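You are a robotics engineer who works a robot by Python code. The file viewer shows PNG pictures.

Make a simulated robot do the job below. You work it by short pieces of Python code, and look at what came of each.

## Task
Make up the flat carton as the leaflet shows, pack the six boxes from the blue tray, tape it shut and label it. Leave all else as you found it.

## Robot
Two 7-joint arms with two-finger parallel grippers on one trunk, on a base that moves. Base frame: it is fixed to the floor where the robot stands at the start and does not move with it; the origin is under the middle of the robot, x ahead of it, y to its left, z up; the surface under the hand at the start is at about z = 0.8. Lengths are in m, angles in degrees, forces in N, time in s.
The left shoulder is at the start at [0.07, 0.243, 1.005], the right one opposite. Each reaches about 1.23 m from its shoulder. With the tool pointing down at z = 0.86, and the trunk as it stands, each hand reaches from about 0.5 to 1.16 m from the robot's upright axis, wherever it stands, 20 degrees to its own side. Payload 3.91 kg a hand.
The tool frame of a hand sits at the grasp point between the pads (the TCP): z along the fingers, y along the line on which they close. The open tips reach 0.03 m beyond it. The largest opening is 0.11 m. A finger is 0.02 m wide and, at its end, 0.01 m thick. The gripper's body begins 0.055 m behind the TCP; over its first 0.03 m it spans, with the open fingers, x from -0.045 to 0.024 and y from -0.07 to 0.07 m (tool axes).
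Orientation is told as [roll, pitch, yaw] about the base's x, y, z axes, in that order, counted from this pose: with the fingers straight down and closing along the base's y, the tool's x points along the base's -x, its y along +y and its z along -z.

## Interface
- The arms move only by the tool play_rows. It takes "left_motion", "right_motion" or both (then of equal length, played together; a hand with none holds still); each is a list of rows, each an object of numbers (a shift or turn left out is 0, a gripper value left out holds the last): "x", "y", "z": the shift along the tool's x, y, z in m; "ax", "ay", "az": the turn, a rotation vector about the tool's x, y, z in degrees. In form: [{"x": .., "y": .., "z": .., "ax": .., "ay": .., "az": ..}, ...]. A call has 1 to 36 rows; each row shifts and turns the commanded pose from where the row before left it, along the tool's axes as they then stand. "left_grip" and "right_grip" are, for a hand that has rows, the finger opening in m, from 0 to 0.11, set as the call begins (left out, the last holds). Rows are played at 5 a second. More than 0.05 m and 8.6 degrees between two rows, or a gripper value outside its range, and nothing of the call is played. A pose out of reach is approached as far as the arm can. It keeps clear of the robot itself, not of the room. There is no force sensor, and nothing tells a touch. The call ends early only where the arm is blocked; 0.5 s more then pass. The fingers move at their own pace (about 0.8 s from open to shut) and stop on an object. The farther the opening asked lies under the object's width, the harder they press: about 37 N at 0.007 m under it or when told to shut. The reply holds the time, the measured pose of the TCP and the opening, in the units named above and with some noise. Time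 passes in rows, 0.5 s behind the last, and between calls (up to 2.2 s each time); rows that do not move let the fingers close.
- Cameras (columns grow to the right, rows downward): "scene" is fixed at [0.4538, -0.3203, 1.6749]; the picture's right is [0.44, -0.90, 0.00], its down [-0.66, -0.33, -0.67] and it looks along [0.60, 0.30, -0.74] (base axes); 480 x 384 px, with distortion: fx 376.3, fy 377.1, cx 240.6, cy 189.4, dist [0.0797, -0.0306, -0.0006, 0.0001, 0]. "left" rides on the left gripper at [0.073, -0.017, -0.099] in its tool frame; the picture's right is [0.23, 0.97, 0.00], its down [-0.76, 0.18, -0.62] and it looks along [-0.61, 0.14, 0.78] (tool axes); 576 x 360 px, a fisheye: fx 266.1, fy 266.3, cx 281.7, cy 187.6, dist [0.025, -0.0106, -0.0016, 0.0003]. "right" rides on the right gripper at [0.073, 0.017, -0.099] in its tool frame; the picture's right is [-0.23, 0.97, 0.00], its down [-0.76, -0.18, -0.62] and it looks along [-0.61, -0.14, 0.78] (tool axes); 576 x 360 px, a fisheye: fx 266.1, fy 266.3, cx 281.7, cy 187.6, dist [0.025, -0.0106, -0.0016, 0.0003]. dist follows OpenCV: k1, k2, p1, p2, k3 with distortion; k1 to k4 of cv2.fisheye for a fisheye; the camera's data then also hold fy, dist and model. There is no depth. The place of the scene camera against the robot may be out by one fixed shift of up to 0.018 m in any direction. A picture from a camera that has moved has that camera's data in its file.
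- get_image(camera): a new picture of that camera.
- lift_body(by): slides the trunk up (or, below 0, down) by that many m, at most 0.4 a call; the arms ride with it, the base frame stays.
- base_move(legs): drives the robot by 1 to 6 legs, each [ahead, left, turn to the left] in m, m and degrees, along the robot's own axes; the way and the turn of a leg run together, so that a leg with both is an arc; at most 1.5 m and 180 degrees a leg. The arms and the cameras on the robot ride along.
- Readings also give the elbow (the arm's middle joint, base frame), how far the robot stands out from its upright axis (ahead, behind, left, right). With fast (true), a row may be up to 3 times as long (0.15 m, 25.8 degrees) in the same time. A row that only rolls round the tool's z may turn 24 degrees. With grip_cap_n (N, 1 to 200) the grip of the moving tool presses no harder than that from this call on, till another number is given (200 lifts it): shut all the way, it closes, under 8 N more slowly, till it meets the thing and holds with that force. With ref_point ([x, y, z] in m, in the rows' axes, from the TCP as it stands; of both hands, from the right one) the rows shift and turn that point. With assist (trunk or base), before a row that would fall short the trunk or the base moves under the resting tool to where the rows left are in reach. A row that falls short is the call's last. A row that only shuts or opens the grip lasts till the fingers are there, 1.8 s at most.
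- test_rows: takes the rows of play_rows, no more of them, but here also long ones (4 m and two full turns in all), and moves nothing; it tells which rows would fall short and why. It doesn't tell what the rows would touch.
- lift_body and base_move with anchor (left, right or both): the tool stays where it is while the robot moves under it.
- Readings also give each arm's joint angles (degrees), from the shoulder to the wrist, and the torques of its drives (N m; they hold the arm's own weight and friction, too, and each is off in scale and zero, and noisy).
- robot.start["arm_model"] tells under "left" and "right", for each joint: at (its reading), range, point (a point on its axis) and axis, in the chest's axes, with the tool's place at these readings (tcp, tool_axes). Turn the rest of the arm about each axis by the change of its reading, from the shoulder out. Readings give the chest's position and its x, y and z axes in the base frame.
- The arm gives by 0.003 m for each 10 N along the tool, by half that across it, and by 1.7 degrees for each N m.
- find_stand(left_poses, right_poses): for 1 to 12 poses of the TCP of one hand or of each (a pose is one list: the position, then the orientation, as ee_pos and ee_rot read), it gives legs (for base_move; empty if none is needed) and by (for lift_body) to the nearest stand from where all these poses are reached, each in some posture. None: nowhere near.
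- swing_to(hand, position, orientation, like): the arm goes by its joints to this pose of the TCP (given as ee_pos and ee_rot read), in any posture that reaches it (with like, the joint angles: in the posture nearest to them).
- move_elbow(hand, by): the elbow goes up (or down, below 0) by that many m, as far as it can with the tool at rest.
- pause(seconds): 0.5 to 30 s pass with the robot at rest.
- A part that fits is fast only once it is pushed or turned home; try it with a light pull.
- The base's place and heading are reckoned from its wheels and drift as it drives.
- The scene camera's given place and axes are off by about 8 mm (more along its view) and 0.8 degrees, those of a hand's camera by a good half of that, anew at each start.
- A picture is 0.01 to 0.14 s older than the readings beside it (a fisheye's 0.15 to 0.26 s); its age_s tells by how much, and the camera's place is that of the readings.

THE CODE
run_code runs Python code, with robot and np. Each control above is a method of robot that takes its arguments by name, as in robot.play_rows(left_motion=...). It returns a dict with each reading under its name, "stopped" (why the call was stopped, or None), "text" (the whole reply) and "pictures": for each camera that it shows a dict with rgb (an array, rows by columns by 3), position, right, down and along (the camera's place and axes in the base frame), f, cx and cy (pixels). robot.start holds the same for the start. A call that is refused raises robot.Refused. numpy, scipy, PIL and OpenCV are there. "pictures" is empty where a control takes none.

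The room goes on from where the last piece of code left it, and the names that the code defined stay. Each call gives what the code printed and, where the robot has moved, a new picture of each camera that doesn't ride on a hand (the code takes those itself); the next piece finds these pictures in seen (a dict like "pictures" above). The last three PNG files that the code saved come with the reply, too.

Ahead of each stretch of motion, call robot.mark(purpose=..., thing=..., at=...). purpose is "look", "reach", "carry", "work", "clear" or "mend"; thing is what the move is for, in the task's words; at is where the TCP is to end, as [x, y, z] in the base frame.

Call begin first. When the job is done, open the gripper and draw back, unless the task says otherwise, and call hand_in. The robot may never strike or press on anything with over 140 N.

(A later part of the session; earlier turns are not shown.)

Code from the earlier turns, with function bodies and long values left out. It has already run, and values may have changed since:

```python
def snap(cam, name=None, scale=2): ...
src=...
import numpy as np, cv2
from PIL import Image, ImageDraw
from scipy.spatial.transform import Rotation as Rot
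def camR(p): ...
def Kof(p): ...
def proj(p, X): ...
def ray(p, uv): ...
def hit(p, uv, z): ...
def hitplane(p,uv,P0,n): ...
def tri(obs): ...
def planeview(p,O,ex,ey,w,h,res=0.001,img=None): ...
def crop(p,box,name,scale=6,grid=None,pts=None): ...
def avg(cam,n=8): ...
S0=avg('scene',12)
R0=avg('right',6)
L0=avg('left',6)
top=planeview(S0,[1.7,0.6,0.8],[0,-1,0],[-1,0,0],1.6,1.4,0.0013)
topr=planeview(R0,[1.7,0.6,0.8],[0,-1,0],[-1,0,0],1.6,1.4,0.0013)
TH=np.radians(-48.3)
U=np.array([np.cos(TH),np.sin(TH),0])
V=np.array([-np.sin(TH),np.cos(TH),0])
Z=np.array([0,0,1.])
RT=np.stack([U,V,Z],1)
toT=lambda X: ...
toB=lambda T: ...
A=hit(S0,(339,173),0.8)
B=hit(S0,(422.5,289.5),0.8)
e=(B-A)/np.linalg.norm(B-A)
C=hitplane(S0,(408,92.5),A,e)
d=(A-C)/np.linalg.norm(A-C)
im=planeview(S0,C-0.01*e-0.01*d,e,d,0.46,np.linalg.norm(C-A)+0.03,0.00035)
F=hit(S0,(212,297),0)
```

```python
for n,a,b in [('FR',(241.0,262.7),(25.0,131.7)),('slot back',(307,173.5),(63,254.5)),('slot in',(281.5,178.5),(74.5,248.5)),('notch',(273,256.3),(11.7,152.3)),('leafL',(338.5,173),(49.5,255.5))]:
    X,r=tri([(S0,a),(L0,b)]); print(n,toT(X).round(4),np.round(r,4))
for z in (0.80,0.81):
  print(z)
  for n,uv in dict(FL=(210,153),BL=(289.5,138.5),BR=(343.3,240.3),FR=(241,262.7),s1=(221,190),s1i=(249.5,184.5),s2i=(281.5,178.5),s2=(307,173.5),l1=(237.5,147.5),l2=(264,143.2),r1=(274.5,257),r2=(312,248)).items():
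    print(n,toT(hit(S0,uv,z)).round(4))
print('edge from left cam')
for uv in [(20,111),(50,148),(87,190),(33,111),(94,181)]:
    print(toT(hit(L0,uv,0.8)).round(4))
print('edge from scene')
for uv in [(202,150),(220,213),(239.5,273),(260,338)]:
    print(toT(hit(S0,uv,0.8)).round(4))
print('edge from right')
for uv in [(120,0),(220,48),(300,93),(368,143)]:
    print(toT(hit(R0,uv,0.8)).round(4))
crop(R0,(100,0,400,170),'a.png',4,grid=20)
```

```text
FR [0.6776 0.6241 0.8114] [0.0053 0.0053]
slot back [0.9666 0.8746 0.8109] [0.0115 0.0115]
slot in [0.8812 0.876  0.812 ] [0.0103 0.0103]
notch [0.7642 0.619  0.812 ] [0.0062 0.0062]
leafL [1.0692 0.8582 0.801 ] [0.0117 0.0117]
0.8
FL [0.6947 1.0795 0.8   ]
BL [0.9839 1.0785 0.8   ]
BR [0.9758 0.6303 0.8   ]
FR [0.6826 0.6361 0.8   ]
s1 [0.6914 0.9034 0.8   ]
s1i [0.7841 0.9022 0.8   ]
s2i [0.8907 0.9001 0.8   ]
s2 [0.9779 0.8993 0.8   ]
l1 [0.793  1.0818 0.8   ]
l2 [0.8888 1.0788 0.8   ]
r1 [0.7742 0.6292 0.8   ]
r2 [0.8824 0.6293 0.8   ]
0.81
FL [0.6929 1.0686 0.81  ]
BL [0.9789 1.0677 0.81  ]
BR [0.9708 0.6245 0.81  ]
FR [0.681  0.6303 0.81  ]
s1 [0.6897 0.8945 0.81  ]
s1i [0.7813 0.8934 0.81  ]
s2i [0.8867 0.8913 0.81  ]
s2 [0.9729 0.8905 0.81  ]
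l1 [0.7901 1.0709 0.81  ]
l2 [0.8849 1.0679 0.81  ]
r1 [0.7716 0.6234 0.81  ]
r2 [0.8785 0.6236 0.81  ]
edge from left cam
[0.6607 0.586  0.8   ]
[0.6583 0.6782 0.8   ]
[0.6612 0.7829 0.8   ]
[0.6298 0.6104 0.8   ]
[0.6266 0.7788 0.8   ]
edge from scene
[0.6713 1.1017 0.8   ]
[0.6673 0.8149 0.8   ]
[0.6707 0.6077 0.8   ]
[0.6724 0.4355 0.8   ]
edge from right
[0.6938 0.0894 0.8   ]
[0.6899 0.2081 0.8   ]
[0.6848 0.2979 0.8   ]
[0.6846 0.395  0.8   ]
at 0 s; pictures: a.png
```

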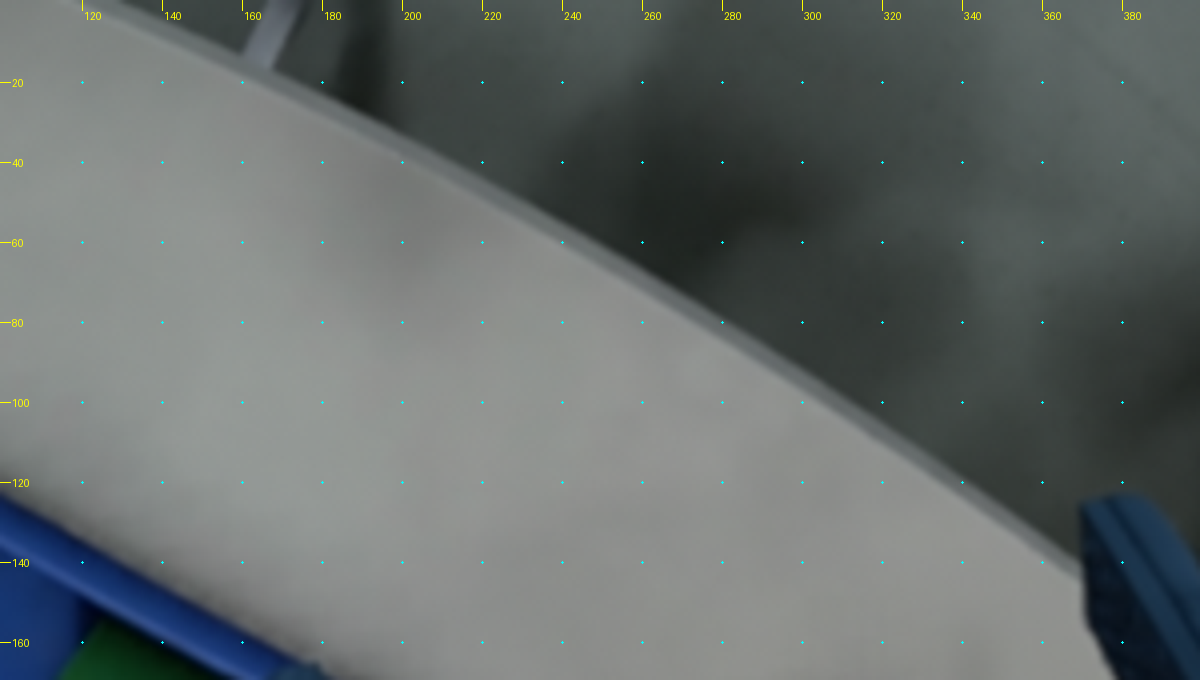

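```python
src2 = r'''
R0_=np.diag([-1.,1,-1])
def rpy2R(rpy): return Rot.from_euler('xyz',rpy,degrees=True).as_matrix()@R0_
def R2rpy(R): return Rot.from_matrix(R@R0_.T).as_euler('xyz',degrees=True)
AM={}
for h in ('left','right'):
    m=robot.start['arm_model'][h]
    ax=np.array(m['axis'],float); ax/=np.linalg.norm(ax,axis=1)[:,None]
    Rt=np.array(m['tool_axes'],float).T; u_,_,v_=np.linalg.svd(Rt); Rt=u_@v_
    AM[h]=dict(at=np.array(m['at']),rng=np.array(m['range']),pt=np.array(m['point'],float),ax=ax,tcp=np.array(m['tcp']),R=Rt)
def rodr(a,t):
    K=np.array([[0,-a[2],a[1]],[a[2],0,-a[0]],[-a[1],a[0],0]]); return np.eye(3)+np.sin(t)*K+(1-np.cos(t))*K@K
def fk(h,q):
    m=AM[h]; R=np.eye(3); t=np.zeros(3); P=[];A=[]
    dq=np.radians(np.asarray(q)-m['at'])
    for i in range(7):
        P.append(R@m['pt'][i]+t); A.append(R@m['ax'][i])
        Ri=rodr(m['ax'][i],dq[i]); ti=m['pt'][i]-Ri@m['pt'][i]
        t=R@ti+t; R=R@Ri
    return R@m['tcp']+t, R@m['R'], np.array(P), np.array(A)
def logR(R): return Rot.from_matrix(R).as_rotvec()
def ik(h,p,R,q0,iters=60,lim=True,margin=0):
    q=np.array(q0,float); m=AM[h]; lo=m['rng'][:,0]+margin; hi=m['rng'][:,1]-margin
    for it in range(iters):
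        pp,RR,P,A=fk(h,q); e=np.r_[p-pp,0.3*logR(R@RR.T)]
        if np.linalg.norm(e)<2e-4: break
        J=np.r_[np.cross(A,pp-P).T,0.3*A.T]
        w=np.ones(7)
        for _ in range(3):
            Jw=J*w; d=w*(Jw.T@np.linalg.solve(Jw@Jw.T+1e-4*np.eye(6),e)); d=np.degrees(d)
            bad=lim&(((q<=lo)&(d<0))|((q>=hi)&(d>0)))&(w>0)
            if not bad.any(): break
            w[bad]=0
        s=max(1,np.abs(d).max()/20); q=q+d/s
        if lim: q=np.clip(q,lo,hi)
    return q,np.linalg.norm(e)
def frame(z,y=None,x=None):
    z=np.array(z,float); z/=np.linalg.norm(z)
    if y is not None:
        y=np.array(y,float); y-=z*(y@z); y/=np.linalg.norm(y); x=np.cross(y,z)
    else:
        x=np.array(x,float); x-=z*(x@z); x/=np.linalg.norm(x); y=np.cross(z,x)
    return np.stack([x,y,z],1)
def Rz(d): return rodr([0,0,1.],np.radians(d))
def Ry(d): return rodr([0,1.,0],np.radians(d))
def Rx(d): return rodr([1.,0,0],np.radians(d))
'''
open('lib2.py','w').write(src2); exec(src2)
st=robot.start
for h in ('left','right'):
    p,R,P,A=fk(h,st[h+'_joint angles']); C=np.array(st['chest axes']).T; c=np.array(st['chest position'])
    print(h,c+C@p,st[h+'_ee_pos'],R2rpy(C@R), c+C@P[3])
    p,R,P,A=fk(h,np.zeros(7)); print(P.round(3),A.round(2),p.round(3),R.round(2))
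import os; print(os.cpu_count())
r=robot.test_rows(left_motion=[{'x':0.1}]); print(r)
```

```text
left [0.7636538  0.33292002 1.01957512] [0.7715, 0.3334, 1.0131] [-5.23420193e-02 -5.07692963e-01  1.50865618e-04] [0.43492826 0.64380755 0.99239486]
[[ 6.100e-02  1.560e-01  1.000e-03]
 [ 6.100e-02  2.430e-01  1.000e-03]
 [ 6.200e-02  2.430e-01 -1.610e-01]
 [ 1.030e-01  2.430e-01 -5.390e-01]
 [ 6.700e-02  2.430e-01 -6.990e-01]
 [ 7.000e-02  2.420e-01 -1.039e+00]
 [ 7.100e-02  2.420e-01 -1.094e+00]] [[ 0.   -1.    0.  ]
 [ 1.    0.    0.01]
 [-0.01  0.    1.  ]
 [ 0.   -1.    0.  ]
 [-0.01  0.    1.  ]
 [-0.   -1.    0.  ]
 [-0.01  0.    1.  ]] [ 0.072  0.242 -1.229] [[-1.    0.    0.01]
 [ 0.    1.   -0.  ]
 [-0.01 -0.   -1.  ]]
right [ 0.65559717 -0.32793948  0.96576947] [0.6633, -0.3294, 0.959] [-0.0103844  -0.52525966 -0.06492015] [ 0.37432021 -0.68933852  0.95119868]
[[ 6.100e-02 -1.560e-01  1.000e-03]
 [ 6.100e-02 -2.420e-01  1.000e-03]
 [ 6.200e-02 -2.420e-01 -1.610e-01]
 [ 1.030e-01 -2.420e-01 -5.390e-01]
 [ 6.700e-02 -2.420e-01 -6.990e-01]
 [ 7.000e-02 -2.430e-01 -1.039e+00]
 [ 7.100e-02 -2.430e-01 -1.094e+00]] [[ 0.   -1.    0.  ]
 [-1.   -0.   -0.01]
 [ 0.01 -0.   -1.  ]
 [ 0.   -1.    0.  ]
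 [ 0.01 -0.   -1.  ]
 [ 0.   -1.    0.  ]
 [ 0.01 -0.   -1.  ]] [ 0.072 -0.243 -1.229] [[-1.   -0.    0.01]
 [-0.    1.   -0.  ]
 [-0.01 -0.   -1.  ]]
2
{'stopped': None, 'text': 'every row is in reach', 'every row is in reach': '', 'pictures': {}}
at 0 s; pictures: scene
```

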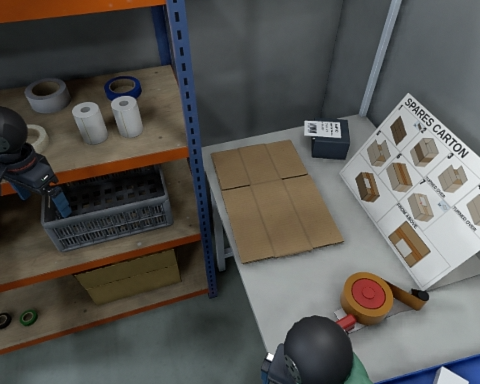

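```python
src3 = r'''
SH={'left':np.array([0.0608,0.2427,0.0013]),'right':np.array([0.0608,-0.2423,0.0013])}
def swivel(h,P):
    s=SH[h]; w=P[5]; e=P[3]; n=(w-s)/np.linalg.norm(w-s)
    d=np.array([0,0,-1.]); d=d-n*(d@n); d/=np.linalg.norm(d)
    o=np.cross(n,d)*(1 if h=='left' else -1)
    v=e-s; return np.degrees(np.arctan2(v@o,v@d))
def ik7(h,p,R,sw,q0,iters=40):
    q=np.array(q0,float)
    for it in range(iters):
        pp,RR,P,A=fk(h,q); s0=swivel(h,P)
        e=np.r_[p-pp,0.3*logR(R@RR.T),0.3*np.radians((sw-s0+180)%360-180)]
        if np.linalg.norm(e)<3e-4: break
        J=np.r_[np.cross(A,pp-P).T,0.3*A.T]; js=np.zeros(7)
        for i in range(4):
            P2=P.copy()
            if i<3: P2[3]=P[3]+1e-4*np.cross(A[i],P[3]-P[i])
            P2[5]=P[5]+1e-4*np.cross(A[i],P[5]-P[i])
            js[i]=0.3*np.radians((swivel(h,P2)-s0+180)%360-180)/1e-4
        J=np.r_[J,js[None]]
        d=np.degrees(np.linalg.solve(J.T@J+1e-5*np.eye(7),J.T@e)); q=q+d/max(1,np.abs(d).max()/25)
    q=(q+180)%360-180
    return q,np.linalg.norm(e)
def wflip(q):
    q=q.copy(); q[4]+=180; q[5]=-q[5]; q[6]+=180; return (q+180)%360-180
def margin(h,q):
    r=AM[h]['rng']; return np.minimum(q-r[:,0],r[:,1]-q)
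def dbox(X,lo,hi):
    d=np.maximum(np.maximum(np.array(lo)-X,X-np.array(hi)),0); return np.linalg.norm(d,axis=-1)
def armpts(P,tcp,R):
    # sample spheres (centre, radius) along the arm, in the frame of P
    pts=[];rad=[]
    for t in np.linspace(0.2,1,6): pts.append(P[1]+t*(P[3]-P[1])); rad.append(0.08)
    for t in np.linspace(0.15,1,8): pts.append(P[3]+t*(P[5]-P[3])); rad.append(0.075-0.025*t)
    return np.array(pts),np.array(rad)
def envclear(pts,rad):
    out={}
    out['shelf']=(dbox(pts,[-1.5,0.945,0],[0.645,1.5,2.5])-rad).min()
    out['table']=(dbox(pts,[0.675,-0.4,0.70],[1.3,1.12,0.80])-rad).min()
    out['wall']=(np.minimum(1.14-pts[:,1],1.31-pts[:,0])-rad).min()
    return out
def chestT(base,zc):
    return np.array([base[0],base[1],zc]),Rz(base[2])
QSEED={'left':np.array([30,15,-10,90,0,-30,0.]),'right':np.array([30,15,-10,90,0,30,0.])}
def scan(h,base,zc,pT,R,sws=(-15,0,15,30,45,60,75,90,105)):
    c,C=chestT(base,zc); p=C.T@(np.array(pT)-c); Rc=C.T@R; res=[]; q=QSEED[h]
    for sw in sws:
        q1,e=ik7(h,p,Rc,sw,q)
        if e>2e-3: res.append((sw,None)); continue
        q=q1
        _,_,P,_=fk(h,q); PT=P@C.T+c; pts,rad=armpts(PT,pT,R); cl=envclear(pts,rad)
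        res.append((sw,q.copy(),wflip(q),min(cl.values()),PT[3]))
    return res
def showscan(name,h,base,zc,pT,R):
    s=name+' '
    for r in scan(h,base,zc,pT,R):
        if r[1] is None: s+='| -- '; continue
        m=[margin(h,r[k]).min() for k in (1,2)]
        k=int(np.argmax(m)); 
        s+='| %d:%s m%d c%d '%(r[0],'' if (max(m)>0 and r[3]>0.02) else 'X',max(m),r[3]*100)
    print(s)
'''
open('lib3.py','w').write(src3); exec(src3)
for h in ('left','right'):
    print(swivel(h,fk(h,st[h+'_joint angles'])[2]))
DOWN=frame([0,0,-1],x=[-1,0,0])
keys=[('L1','left',(0.83,0.85,0.84),frame([0.3,0,-1],x=[-1,0,0])),
('L2','left',(0.62,0.81,0.802),frame([1,0,0],x=[0,1,0])),
('L2b','left',(0.62,0.81,0.802),frame([1,0,0],x=[0,-1,0])),
('L3','left',(0.82,0.79,1.07),DOWN),
('L4','left',(1.03,1.0,0.89),frame([0.95,0.3,0],x=[0,1,0])),
('L5','left',(0.8,0.72,1.01),frame([0.3,-0.8,-0.5],x=[0,0,1])),
('R1','right',(0.62,0.65,0.82),frame([1,0,0],x=[0,-1,0])),
('R2','right',(0.82,0.61,1.07),DOWN),
('R3','right',(0.81,0.39,0.83),frame([0.9,0,-0.42],x=[0,0,1])),
('R4','right',(1.01,0.70,1.18),frame([0,0.42,-0.9],x=[0,-1,0])),
('R5','right',(0.46,0.70,0.85),frame([0.9,0.42,0],x=[0,-1,0])),
('R6','right',(1.2,0.15,0.86),DOWN)]
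for base,zc in [((0.08,0.38,15),1.35),((0.12,0.42,10),1.4)]:
    print(base,zc)
    for n,h,p,R in keys: showscan(n,h,base,zc,p,R)
```

```text
69.8105066979032
70.25822936829857
(0.08, 0.38, 15) 1.35
L1 | -15: m14 c9 | 0: m19 c7 | 15: m21 c5 | 30:X m25 c0 | 45:X m31 c-7 | 60:X m38 c-8 | 75:X m46 c-8 | 90:X m55 c-8 | 105:X m37 c-8 
L2 | -15: m8 c8 | 0: m19 c8 | 15: m31 c8 | 30: m36 c8 | 45:X m36 c-1 | 60:X m36 c-8 | 75:X m36 c-8 | 90:X m36 c-8 | 105:X m36 c-8 
L2b | -15: m8 c8 | 0: m19 c8 | 15: m31 c8 | 30: m24 c8 | 45:X m36 c-1 | 60:X m36 c-8 | 75:X m36 c-8 | 90:X m36 c-8 | 105:X m36 c-8 
L3 | -15:X m-15 c15 | 0:X m-17 c12 | 15:X m-15 c6 | 30:X m-9 c-1 | 45:X m-1 c-8 | 60:X m7 c-8 | 75:X m18 c-8 | 90:X m29 c-8 | 105:X m36 c-8 
L4 | -15: m20 c3 | 0:X m26 c1 | 15:X m33 c0 | 30:X m40 c-1 | 45:X m46 c-4 | 60:X m51 c-7 | 75:X m54 c-8 | 90:X m54 c-8 | 105:X m43 c-8 
L5 | -15: m0 c5 | 0: m10 c4 | 15: m20 c3 | 30:X m32 c-3 | 45:X m43 c-8 | 60:X m47 c-8 | 75:X m47 c-8 | 90:X m47 c-8 | 105:X m36 c-8 
R1 | -15: m15 c19 | 0: m22 c19 | 15: m28 c19 | 30: m27 c19 | 45: m17 c13 | 60: m8 c10 | 75: m0 c12 | 90:X m-4 c13 | 105:X m-7 c14 
R2 | -15:X m-15 c19 | 0:X m-17 c15 | 15:X m-15 c12 | 30:X m-9 c13 | 45:X m-1 c17 | 60: m7 c24 | 75: m18 c32 | 90: m29 c32 | 105: m39 c32 
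R3 | -15: m12 c6 | 0: m23 c6 | 15: m34 c6 | 30: m34 c6 | 45: m34 c6 | 60: m34 c6 | 75: m34 c6 | 90: m31 c6 | 105: m27 c6 
R4 | -15: m2 c25 | 0: m6 c23 | 15: m10 c24 | 30: m16 c25 | 45: m23 c25 | 60: m30 c25 | 75: m37 c25 | 90: m38 c25 | 105: m37 c25 
R5 | -15: m23 c27 | 0: m29 c27 | 15: m33 c27 | 30: m35 c20 | 45: m24 c13 | 60: m14 c10 | 75: m5 c13 | 90:X m-1 c18 | 105:X m-6 c22 
R6 | -15: m6 c6 | 0: m6 c6 | 15: m6 c6 | 30: m6 c6 | 45: m6 c6 | 60: m6 c6 | 75: m6 c6 | 90: m6 c6 | 105: m6 c6 
(0.12, 0.42, 10) 1.4
L1 | -15: m14 c9 | 0: m21 c7 | 15: m23 c4 | 30:X m27 c-3 | 45:X m32 c-8 | 60:X m39 c-8 | 75:X m47 c-8 | 90:X m49 c-8 | 105:X m38 c-8 
L2 | -15: m6 c8 | 0: m17 c8 | 15: m28 c8 | 30: m37 c7 | 45:X m37 c-2 | 60:X m37 c-8 | 75:X m37 c-8 | 90:X m37 c-8 | 105:X m37 c-8 
L2b | -15: m6 c8 | 0: m17 c8 | 15: m28 c8 | 30: m37 c7 | 45:X m37 c-2 | 60:X m37 c-8 | 75:X m37 c-8 | 90:X m37 c-8 | 105:X m37 c-8 
L3 | -15:X m-15 c15 | 0:X m-17 c12 | 15:X m-15 c4 | 30:X m-9 c-4 | 45:X m-1 c-8 | 60:X m8 c-8 | 75:X m19 c-8 | 90:X m31 c-8 | 105:X m34 c-8 
L4 | -15: m20 c3 | 0:X m27 c1 | 15:X m35 c0 | 30:X m43 c-3 | 45:X m50 c-7 | 60:X m56 c-8 | 75:X m60 c-8 | 90:X m62 c-8 | 105:X m45 c-8 
L5 | -15: m1 c5 | 0: m12 c4 | 15: m23 c2 | 30:X m35 c-5 | 45:X m40 c-8 | 60:X m40 c-8 | 75:X m40 c-8 | 90:X m40 c-8 | 105:X m36 c-8 
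R1 | -15: m19 c19 | 0: m25 c19 | 15: m30 c19 | 30: m27 c19 | 45: m16 c15 | 60: m7 c13 | 75:X m0 c13 | 90:X m-5 c14 | 105:X m-8 c15 
R2 | -15:X m-13 c21 | 0:X m-15 c17 | 15:X m-13 c14 | 30:X m-7 c14 | 45: m0 c19 | 60: m9 c26 | 75: m20 c32 | 90: m31 c32 | 105: m37 c32 
R3 | -15: m13 c6 | 0: m25 c6 | 15: m36 c6 | 30: m36 c6 | 45: m36 c6 | 60: m36 c6 | 75: m36 c6 | 90: m33 c6 | 105: m24 c6 
R4 | -15: m0 c25 | 0: m6 c23 | 15: m10 c24 | 30: m16 c25 | 45: m24 c25 | 60: m32 c25 | 75: m36 c25 | 90: m37 c25 | 105: m36 c25 
R5 | -15: m28 c27 | 0: m33 c27 | 15: m36 c27 | 30: m34 c20 | 45: m23 c14 | 60: m12 c13 | 75: m3 c16 | 90:X m-3 c19 | 105:X m-8 c23 
R6 | -15: m14 c6 | 0: m14 c6 | 15: m14 c6 | 30: m14 c6 | 45: m14 c6 | 60: m14 c6 | 75: m14 c6 | 90: m14 c6 | 105: m14 c6
at 0 s; pictures: none, as the robot has not moved
```

```python
src4 = r'''
import pickle
from scipy.spatial.transform import Slerp
LOG=[]; CMD={}; PICS={}
def readpose(r,h): return toT(np.array(r[h+'_ee_pos'])), RT.T@rpy2R(r[h+'_ee_rot'])
def state(n=1):
    rs=[robot.get_image(camera='scene') for _ in range(n)]
    return rs
def meanpose(rs,h):
    ps=[readpose(r,h) for r in rs]
    return np.mean([p for p,_ in ps],0), Rot.from_matrix(np.array([R for _,R in ps])).mean().as_matrix()
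def picT(p):
    q=dict(p)
    for k in ('position','right','down','along'): q[k]=toT(np.array(p[k]))
    M=camR(q); u_,_,v_=np.linalg.svd(M); M=u_@v_
    q['right'],q['down'],q['along']=M[:,0],M[:,1],M[:,2]
    return q
def shot(cam,name,n=4):
    acc=0; rs=[]
    for i in range(n):
        r=robot.get_image(camera=cam); rs.append(r); acc=acc+r['pictures'][cam]['rgb'].astype(float)
    p=dict(rs[-1]['pictures'][cam])
    for k in ('position','right','down','along'): p[k]=np.mean([r['pictures'][cam][k] for r in rs],0)
    p=picT(p); p['rgb']=np.clip(acc/n+0.5,0,255).astype(np.uint8); p['cam']=cam
    if 'left_ee_pos' in rs[0]:
        p['poses']={h:meanpose(rs,h) for h in ('left','right')}
        p['grip']={h:np.mean([r[h+'_gripper_width'] for r in rs]) for h in ('left','right')}
    PICS[name]=p
    return p
def save(p,name,scale=2):
    im=Image.fromarray(p['rgb']); im.resize((im.width*scale,im.height*scale),Image.LANCZOS).save(name)
def chest_of(r):
    return toT(np.array(r['chest position'])), RT.T@np.array(r['chest axes']).T
def report(r,hs=('left','right')):
    global LAST
    LAST=r; LOG.append({k:v for k,v in r.items() if k!='pictures'})
    print('t',r.get('time_s'),'stopped:',r['stopped'])
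    for h in hs:
        p,R=readpose(r,h); q=np.array(r[h+'_joint angles']); s=''
        if h in CMD: s=' err %s mm %s deg'%(((p-CMD[h][0])*1000).round(1),np.degrees(logR(R@CMD[h][1].T)).round(1))
        print(' ',h,'p',p.round(4),'z',R[:,2].round(2),'w',r[h+'_gripper_width'],s)
        print('     q',q,'sw %.0f'%swivel(h,fk(h,q)[2]),'elbow',toT(np.array(r[h+'_elbow'])).round(2),'tau',r[h+'_joint torques'])
def slerp(Ra,Rb,t): return Rot.from_rotvec(logR(Rb@Ra.T)*t).as_matrix()@Ra
def dense(wps,blend=0.0):
    out=[wps[0]]
    for (pa,Ra),(pb,Rb) in zip(wps[:-1],wps[1:]):
        pa=np.array(pa,float);pb=np.array(pb,float)
        n=max(2,int(max(np.linalg.norm(pb-pa)/0.002,np.degrees(np.linalg.norm(logR(Rb@Ra.T)))/0.5)))
        w=logR(Rb@Ra.T)
        for i in range(1,n+1): out.append((pa+(pb-pa)*i/n,Rot.from_rotvec(w*i/n).as_matrix()@Ra))
    if blend>0:
        P=np.array([np.array(p,float) for p,_ in out]); k=int(blend/0.002); N=len(P); Q=P.copy()
        for i in range(N):
            kk=min(k,i,N-1-i); Q[i]=P[i-kk:i+kk+1].mean(0)
        out=[(Q[i],out[i][1]) for i in range(N)]
    return out
def cost(d,step,astep):
    c=[0]
    for (pa,Ra),(pb,Rb) in zip(d[:-1],d[1:]):
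        c.append(max(np.linalg.norm(np.array(pb)-pa)/step,np.degrees(np.linalg.norm(logR(Rb@Ra.T)))/astep,1e-9))
    return np.cumsum(c)
def sample(d,c,s):
    i=min(max(np.searchsorted(c,s),1),len(c)-1); t=np.clip((s-c[i-1])/(c[i]-c[i-1]),0,1)
    return np.array(d[i-1][0])*(1-t)+np.array(d[i][0])*t, slerp(d[i-1][1],d[i][1],t)
def profile(n,e0=True,e1=True):
    w=np.ones(n)
    if n>=4:
        if e0: w[0]=0.45
        if e1: w[-1]=0.3; w[-2]=0.7
    return np.cumsum(w)/w.sum(), w.sum()
def nrows(total,e0=True,e1=True):
    n=max(1,int(np.ceil(total)))
    while profile(n,e0,e1)[1]<total: n+=1
    return n
def path(start,wps,step=0.04,astep=7.5,blend=0.03,n=None,e0=True,e1=True):
    d=dense([start]+list(wps),blend); c=cost(d,step,astep)
    if n is None: n=nrows(c[-1],e0,e1)
    return [sample(d,c,s*c[-1]) for s in profile(n,e0,e1)[0]]
def path2(wl,wr,step=0.04,astep=7.5,blend=0.03):
    n=max(len(path(CMD['left'],wl,step,astep,blend)),len(path(CMD['right'],wr,step,astep,blend)))
    return path(CMD['left'],wl,step,astep,blend,n),path(CMD['right'],wr,step,astep,blend,n)
def torows(start,poses):
    rows=[]; p,R=start
    for pn,Rn in poses:
        d=R.T@(np.array(pn)-p); a=np.degrees(logR(R.T@Rn))
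        rows.append(dict(zip(('x','y','z','ax','ay','az'),[float(round(v,6)) for v in np.r_[d,a]]))); p,R=np.array(pn),Rn
    return rows
def predict(h,poses,q=None,chest=None,verbose=True):
    q=np.array(LAST[h+'_joint angles']) if q is None else q
    c,C=chest_of(LAST) if chest is None else chest
    worst={}; mm=1e9; emax=0; qs=[]
    for p,R in poses:
        q,e=ik(h,C.T@(np.array(p)-c),C.T@R,q); emax=max(emax,e); qs.append(q)
        P=fk(h,q)[2]@C.T+c; cl=envclear(*armpts(P,p,R))
        for k,v in cl.items(): worst[k]=min(worst.get(k,9),v)
        m=margin(h,q)
        if m.min()<mm: mm=m.min(); mj=int(m.argmin())+1
    if verbose: print('predict',h,'n',len(poses),'ikerr %.4f'%emax,'margin %.0f (j%d)'%(mm,mj),{k:round(v,3) for k,v in worst.items()},'q_end',q.round(0),'sw %.0f'%swivel(h,fk(h,q)[2]))
    return qs
def test(L=None,R=None):
    kw={}
    for h,ps in (('left',L),('right',R)):
        if ps:
            predict(h,ps); k=int(np.ceil(len(ps)/36)); sub=ps[::-1][::k][::-1]
            kw[h+'_motion']=torows(CMD[h],sub)
    print(robot.test_rows(**kw)['text'])
def play(L=None,R=None,lg=None,rg=None,quiet=False,**extra):
    global LAST
    N=len(L or R); k=int(np.ceil(N/36)); m=int(np.ceil(N/k))
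    for i in range(0,N,m):
        kw=dict(extra)
        if L: kw['left_motion']=torows(CMD['left'],L[i:i+m])
        if R: kw['right_motion']=torows(CMD['right'],R[i:i+m])
        if L and lg is not None and i==0: kw['left_grip']=float(lg)
        if R and rg is not None and i==0: kw['right_grip']=float(rg)
        r=robot.play_rows(**kw)
        if L: CMD['left']=(np.array(L[i:i+m][-1][0],float),L[i:i+m][-1][1])
        if R: CMD['right']=(np.array(R[i:i+m][-1][0],float),R[i:i+m][-1][1])
        LAST=r
        if r['stopped']:
            print('STOPPED',r['text']); report(r); raise RuntimeError('stopped: '+str(r['stopped']))
    if not quiet: report(r,[h for h,x in (('left',L),('right',R)) if x])
    else: LOG.append({k:v for k,v in r.items() if k!='pictures'})
    return r
def mark(purpose,thing,atT): robot.mark(purpose=purpose,thing=thing,at=[float(round(v,3)) for v in toB(np.array(atT,float))])
def swing(h,p,R,like=None):
    kw=dict(hand=h,position=[float(v) for v in toB(np.array(p,float))],orientation=[float(v) for v in R2rpy(RT@R)])
    if like is not None: kw['like']=[float(v) for v in like]
    r=robot.swing_to(**kw); CMD[h]=(np.array(p,float),R); report(r,[h]); return r
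def dirv(head,down): 
    a=np.radians(head); b=np.radians(down); return np.array([np.cos(a)*np.cos(b),np.sin(a)*np.cos(b),-np.sin(b)])
'''
open('lib4.py','w').write(src4); exec(src4)
np.set_printoptions(suppress=True,linewidth=160)
r=robot.get_image(camera='right'); print(r.keys()); print(r['text'])
for i in range(4):
    r=robot.get_image(camera='right'); print(r['pictures']['right']['position'],r.get('right_ee_pos'),r.get('time_s'))
base=(0.18,0.2,32);zc=1.35
keys=[('L0','left',(0.75,0.74,1.0),frame(dirv(30,65),x=[-1,-0.5,0])),
('L1','left',(0.83,0.85,0.84),frame(dirv(30,65),x=[-1,-0.5,0])),
('L2','left',(0.62,0.81,0.802),frame(dirv(15,0),x=[0,1,0])),
('L2b','left',(0.62,0.81,0.802),frame(dirv(15,0),x=[0,-1,0])),
('L3','left',(0.78,0.73,1.07),frame(dirv(45,72),x=[-1,-1,0])),
('L4','left',(1.03,1.0,0.89),frame([0.95,0.3,0],x=[0,1,0])),
('R1','right',(0.62,0.65,0.82),frame(dirv(25,0),x=[0,-1,0])),
('R2','right',(0.9,0.61,1.07),frame(dirv(45,65),x=[-1,-1,0])),
('R3','right',(0.81,0.39,0.83),frame([0.9,0,-0.42],x=[0,0,1])),
('R4','right',(0.96,0.79,1.18),frame(dirv(135,65),x=[1,-1,0])),
('R5','right',(0.59,0.42,0.85),frame(dirv(70,0),x=[1,-1,0])),
('R6','right',(1.2,0.15,0.86),DOWN)]
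for n,h,p,R in keys:
    showscan(n,h,base,zc,p,R)
    r=scan(h,base,zc,p,R,(0,30))[1]
    if r[1] is not None: print('      ',r[1].round(0),r[2].round(0))
```

```text
dict_keys(['stopped', 'text', 'taken', 'pictures'])
taken
[ 0.5914 -0.3111  1.0574] None None
[ 0.5914 -0.3111  1.0574] None None
[ 0.5914 -0.3111  1.0574] None None
[ 0.5914 -0.3111  1.0574] None None
L0 | -15: m8 c19 | 0: m7 c19 | 15: m8 c19 | 30: m11 c13 | 45: m17 c5 | 60:X m24 c-1 | 75:X m33 c-6 | 90:X m34 c-8 | 105:X m33 c-8 
       [  28.   20.  -27.  110.   21. -103.   27.] [  28.   20.  -27.  110. -159.  103. -153.]
L1 | -15: m12 c11 | 0: m21 c11 | 15: m31 c11 | 30: m34 c10 | 45: m38 c7 | 60: m43 c2 | 75:X m50 c-2 | 90:X m55 c-4 | 105:X m37 c-5 
       [ 30.  17. -26.  83.  19. -81.  17.] [  30.   17.  -26.   83. -161.   81. -163.]
L2 | -15: m10 c13 | 0: m21 c13 | 15: m32 c13 | 30: m42 c13 | 45: m42 c13 | 60: m42 c11 | 75: m42 c4 | 90:X m42 c-1 | 105:X m42 c-6 
       [ -9.  21.  -8. 101. 116.  -6. 173.] [ -9.  21.  -8. 101. -64.   6.  -7.]
L2b | -15: m10 c13 | 0: m21 c13 | 15: m32 c13 | 30: m42 c13 | 45: m42 c13 | 60: m42 c11 | 75: m42 c4 | 90:X m42 c-1 | 105:X m42 c-6 
       [ -9.  21.  -8. 101. 116.  -6.  -7.] [ -9.  21.  -8. 101. -64.   6. 173.]
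L3 | -15:X m-1 c18 | 0:X m-5 c20 | 15:X m-5 c21 | 30:X m-2 c12 | 45: m4 c4 | 60:X m12 c-1 | 75:X m22 c-5 | 90:X m32 c-7 | 105:X m36 c-6 
       [  38.   16.  -29.  105.   23. -117.   46.] [  38.   16.  -29.  105. -157.  117. -134.]
L4 | -15: m20 c4 | 0: m24 c4 | 15: m28 c4 | 30: m33 c3 | 45: m34 c2 | 60:X m34 c1 | 75:X m34 c1 | 90:X m34 c0 | 105:X m34 c0 
       [ 47.  10. -27.  36. 173. -13. 124.] [ 47.  10. -27.  36.  -7.  13. -56.]
R1 | -15: m14 c17 | 0: m22 c17 | 15: m28 c13 | 30: m32 c5 | 45:X m26 c1 | 60: m17 c4 | 75: m9 c7 | 90: m3 c9 | 105: m0 c11 
       [ 19.   9. -72.  94. -69. -78.  -1.] [ 19.   9. -72.  94. 111.  78. 179.]
R2 | -15: m3 c13 | 0: m5 c7 | 15: m7 c5 | 30: m10 c9 | 45: m16 c15 | 60: m24 c22 | 75: m33 c31 | 90: m43 c33 | 105: m37 c33 
       [  41.   12.  -34.  100.   24. -104.   26.] [  41.   12.  -34.  100. -156.  104. -154.]
R3 | -15: m14 c6 | 0: m25 c6 | 15: m30 c6 | 30: m30 c5 | 45: m22 c3 | 60: m15 c6 | 75: m11 c6 | 90: m9 c6 | 105: m9 c6 
       [  5.  23. -41. 113. 138.  85.  75.] [   5.   23.  -41.  113.  -42.  -85. -105.]
R4 | -15:X m-1 c24 | 0: m1 c24 | 15: m5 c24 | 30: m10 c24 | 45: m16 c24 | 60: m23 c24 | 75: m30 c24 | 90: m33 c24 | 105: m32 c24 
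       [  68.   -2.  -33.   53. -122.  105.  115.] [  68.   -2.  -33.   53.   58. -105.  -65.]
R5 | -15: m20 c10 | 0: m21 c10 | 15: m21 c10 | 30: m21 c10 | 45: m21 c10 | 60: m21 c7 | 75: m21 c7 | 90: m21 c7 | 105: m14 c8 
       [-15.  32. -39. 122. -78.  -9.   1.] [ -15.   32.  -39.  122.  102.    9. -179.]
R6 | -15: m9 c6 | 0: m8 c6 | 15: m9 c6 | 30: m13 c6 | 45: m18 c6 | 60: m24 c6 | 75: m32 c5 | 90: m40 c5 | 105: m46 c5 
       [  33.   30.   -5.   69.   29. -102.   26.] [  33.   30.   -5.   69. -151.  102. -154.]
at 0 s; pictures: none, as the robot has not moved
```

```python
LAST=robot.start
for nm,p,cam in (('S0',S0,'scene'),('R0',R0,'right'),('L0',L0,'left')):
    q=picT(p); q['cam']=cam; q['poses']={h:readpose(LAST,h) for h in ('left','right')}; PICS[nm]=q
def shot(cam,name,n=4):
    acc=0
    for i in range(n):
        r=robot.get_image(camera=cam); acc=acc+r['pictures'][cam]['rgb'].astype(float)
    p=picT(r['pictures'][cam]); p['rgb']=np.clip(acc/n+0.5,0,255).astype(np.uint8); p['cam']=cam
    p['poses']={h:readpose(LAST,h) for h in ('left','right')}
    p['grip']={h:LAST[h+'_gripper_width'] for h in ('left','right')}
    PICS[name]=p
    return p
mark('reach','flat carton',(0.75,0.76,1.0))
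r=robot.lift_body(by=0.36); report(r); print(r['text'])
shot('right','R1'); shot('left','L1'); shot('scene','S1')
save(PICS['R1'],'r.png'); save(PICS['L1'],'l.png')
```

```text
t 4.9 stopped: None
  left p [0.2657 0.7988 1.3717] z [-0. -0. -1.] w 0.1099 
     q [  85.3   51.5  -60.8  100.3   91.4 -115.4   48.3] sw 70 elbow [-0.2   0.75  1.35] tau [38.51, 3.5, 19.68, 2.17, -0.11, 0.07, -0.22]
  right p [0.6882 0.2766 1.3183] z [-0.  0. -1.] w 0.1099 
     q [  76.2   59.   -55.   117.3  -86.   113.5 -123. ] sw 70 elbow [ 0.77 -0.18  1.31] tau [25.39, 10.78, 16.52, -0.62, 0.0, 0.12, 0.22]
time_s: 4.9
left_ee_pos: [0.7732, 0.333, 1.3717]
left_ee_rot: [0.0, 0.1, 0.1]
left_gripper_width: 0.1099
left_joint angles: [85.3, 51.5, -60.8, 100.3, 91.4, -115.4, 48.3]
left_joint torques: [38.51, 3.5, 19.68, 2.17, -0.11, 0.07, -0.22]
left_elbow: [0.4307, 0.6464, 1.3497]
right_ee_pos: [0.6643, -0.3298, 1.3183]
right_ee_rot: [0.1, 0.0, 0.0]
right_gripper_width: 0.1099
right_joint angles: [76.2, 59.0, -55.0, 117.3, -86.0, 113.5, -123.0]
right_joint torques: [25.39, 10.78, 16.52, -0.62, 0.0, 0.12, 0.22]
right_elbow: [0.3748, -0.6919, 1.3099]
trunk travel left (down, up): [-0.81, 0.13]
robot x, y, heading: [-0.0029, 0.0015, 0.1]
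stands out: [0.84, 0.27, 0.742, 0.786]
chest position: [0.0121, -0.0006, 1.3634]
chest axes: [[1.0, 0.0, -0.0094], [0.0, 1.0, 0.0002], [0.0094, -0.0002, 1.0]]
at 5 s; pictures: scene, r.png, l.png
```

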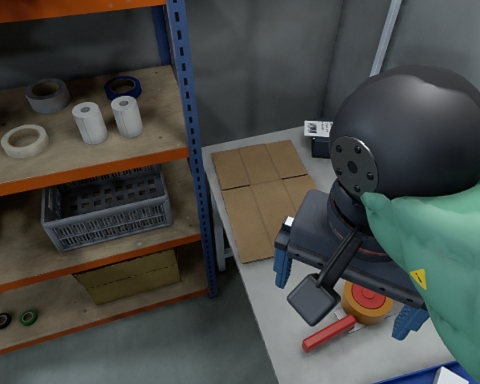

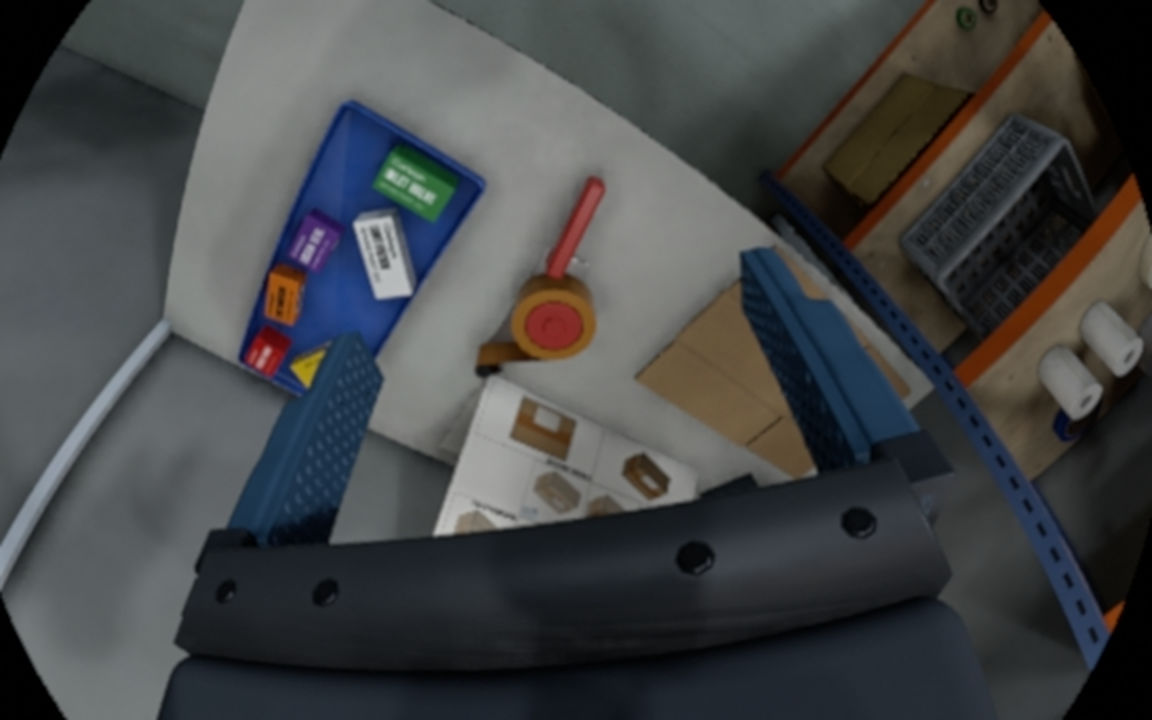

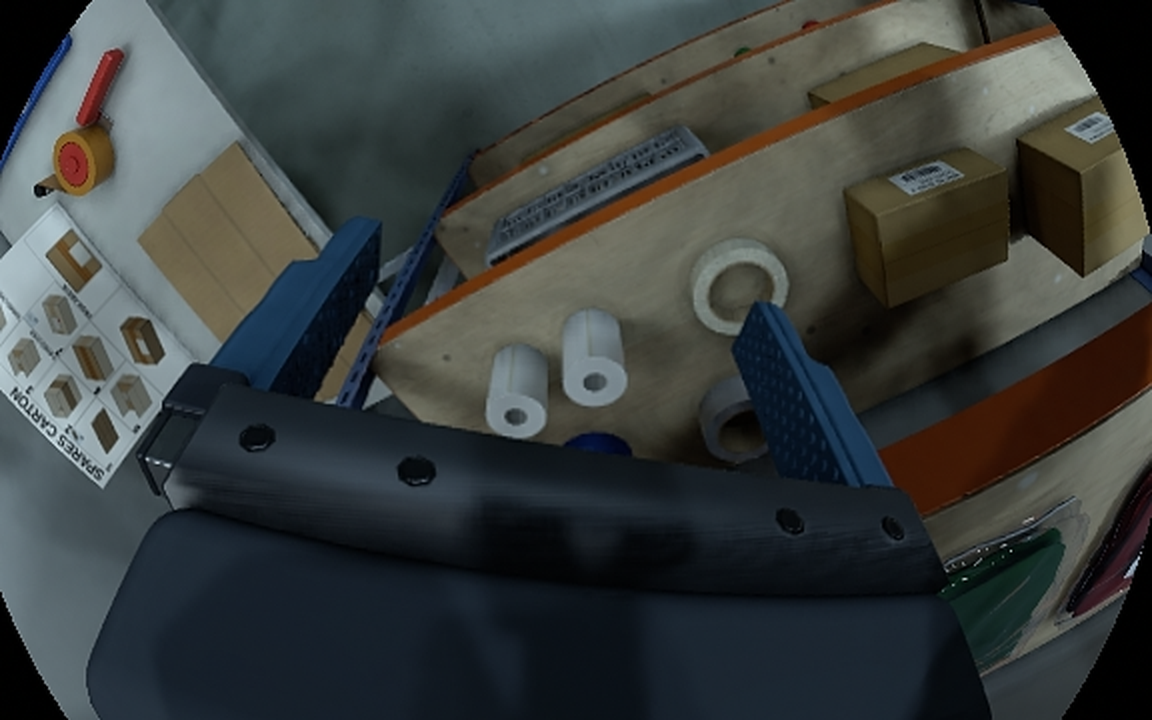

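```python
def topview(p,u0,u1,v0,v1,z,name,res=0.0005,grid=0.05):
    im=Image.fromarray(planeview(p,[u1,v1,z],[0,-1,0],[-1,0,0],v1-v0,u1-u0,res)); d=ImageDraw.Draw(im)
    if grid:
        for u in np.arange(np.ceil(u0/grid)*grid,u1,grid):
            d.text((2,(u1-u)/res-5),'%.2f'%u,fill=(255,255,0))
            for v in np.arange(np.ceil(v0/grid)*grid,v1,grid):
                X=(v1-v)/res;Y=(u1-u)/res; d.ellipse([X-1.5,Y-1.5,X+1.5,Y+1.5],fill=(0,255,255))
        for v in np.arange(np.ceil(v0/grid)*grid,v1,grid): d.text(((v1-v)/res-10,2),'%.2f'%v,fill=(255,255,0))
    if name: im.save(name)
    return im
topview(PICS['R1'],0.65,1.35,-0.05,0.7,0.8,'a.png',0.0006)
crop(PICS['L1'],(0,15,75,110),'b.png',12,grid=10)
crop(PICS['S1'],(290,260,440,360),'c.png',8,grid=10)
base=(0.18,0.2,32);zc=1.3634
RL0=frame(dirv(0,65),y=[0,1,0])
for p in [(0.78,0.76,0.98),(0.83,0.85,0.84),(0.75,0.71,0.84)]:
    showscan('L0','left',base,zc,p,RL0); print(scan('left',base,zc,p,RL0,(0,20))[1][1].round(0))
```

```text
L0 | -15: m9 c14 | 0: m11 c14 | 15: m14 c14 | 30: m20 c13 | 45: m28 c5 | 60:X m36 c-1 | 75:X m41 c-5 | 90:X m41 c-8 | 105:X m34 c-8 
[ 26.  13. -17. 102.  27. -98.  -8.]
L0 | -15: m14 c9 | 0: m23 c8 | 15: m32 c7 | 30: m37 c6 | 45: m43 c5 | 60:X m50 c1 | 75:X m58 c-2 | 90:X m57 c-4 | 105:X m38 c-5 
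[ 28.  12. -16.  80.  27. -81. -18.]
L0 | -15: m10 c14 | 0: m21 c14 | 15: m27 c14 | 30: m32 c15 | 45: m38 c9 | 60: m43 c2 | 75:X m43 c-2 | 90:X m43 c-5 | 105:X m33 c-6 
[ 16.  13. -20. 101.  22. -86.  -8.]
at 5 s; pictures: a.png, b.png, c.png
```

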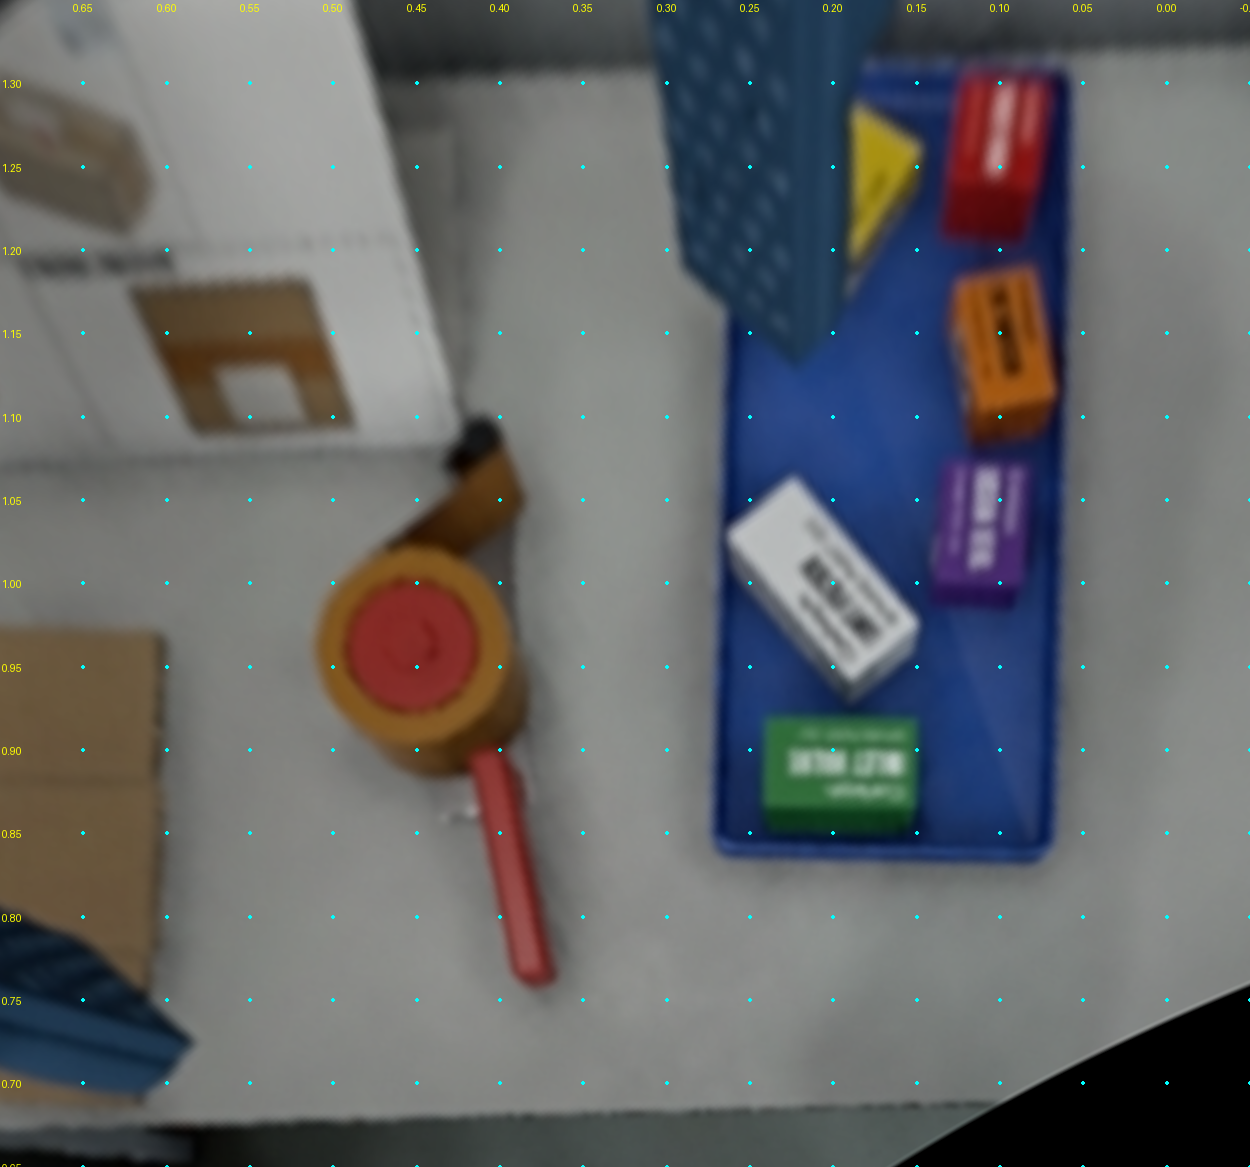

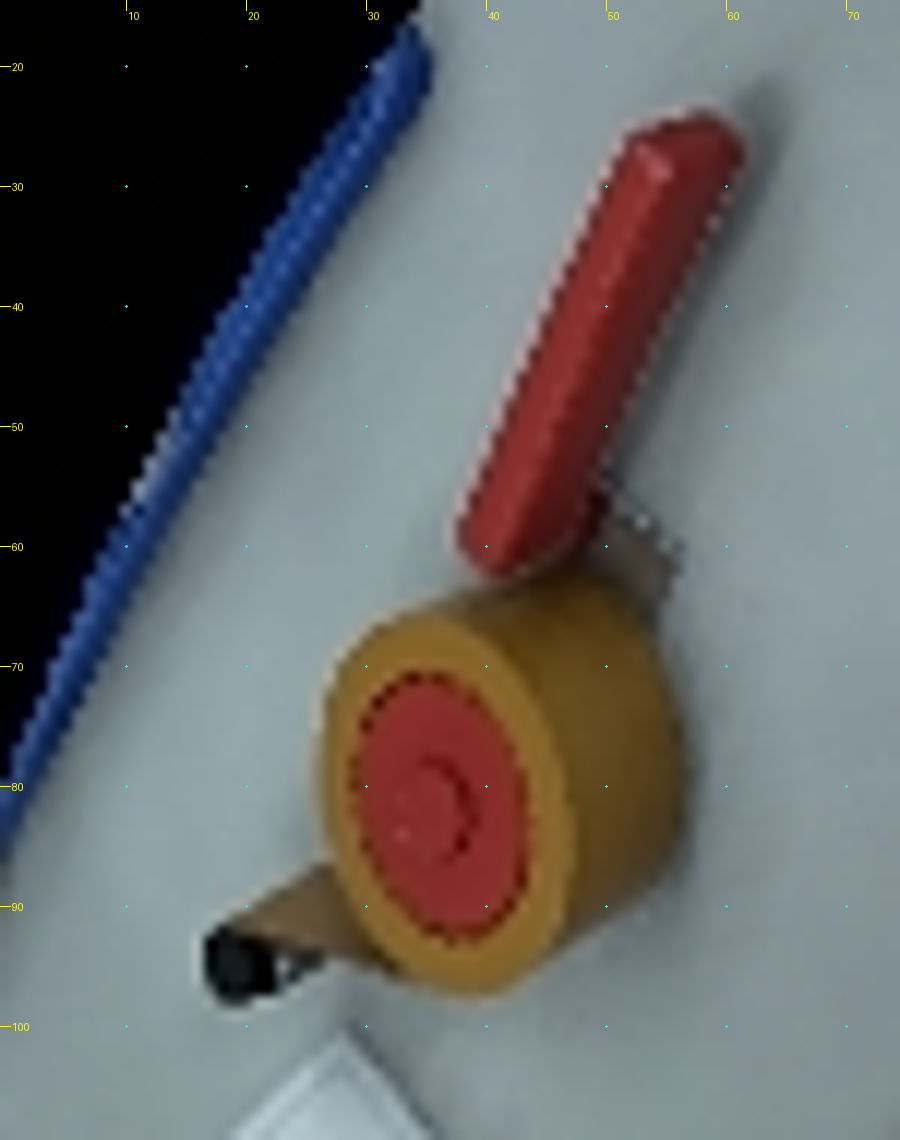

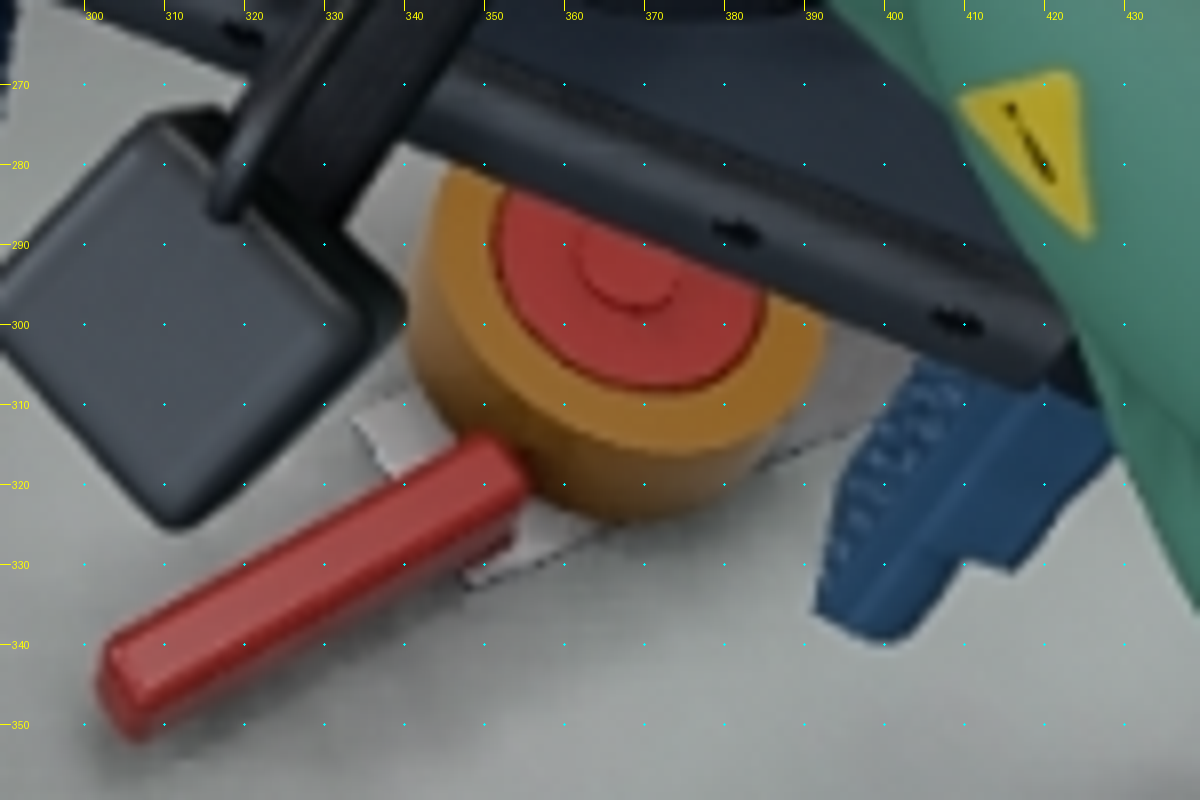

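```python
b0=toT(np.r_[LAST['robot x, y, heading'][:2],0]); h0=48.3+LAST['robot x, y, heading'][2]
Rrel=Rz(h0-32); pf=np.array([0.78,0.76,0.98])
pp=b0+Rrel@(pf-np.array([0.18,0.2,0])); Rp=Rrel@RL0
print(pp)
mark('reach','flat carton',pf)
swing('left',pp,Rp,like=[26,13,-17,102,27,-98,-8])
shot('left','L2'); shot('scene','S2'); save(PICS['L2'],'l.png')
```

```text
[0.41442804 0.70545329 0.98      ]
t 9.2 stopped: None
  left p [0.4141 0.7067 0.9806] z [ 0.4   0.12 -0.91] w 0.1099  err [-0.3  1.2  0.6] mm [-0.   0.1 -0.1] deg
     q [ 40.1  36.7 -45.6 105.9  47.4 -82.3  15.6] sw 55 elbow [-0.16  0.64  1.04] tau [34.95, 12.05, 17.09, 11.56, -0.26, 0.46, -0.17]
at 9 s; pictures: scene, l.png
```

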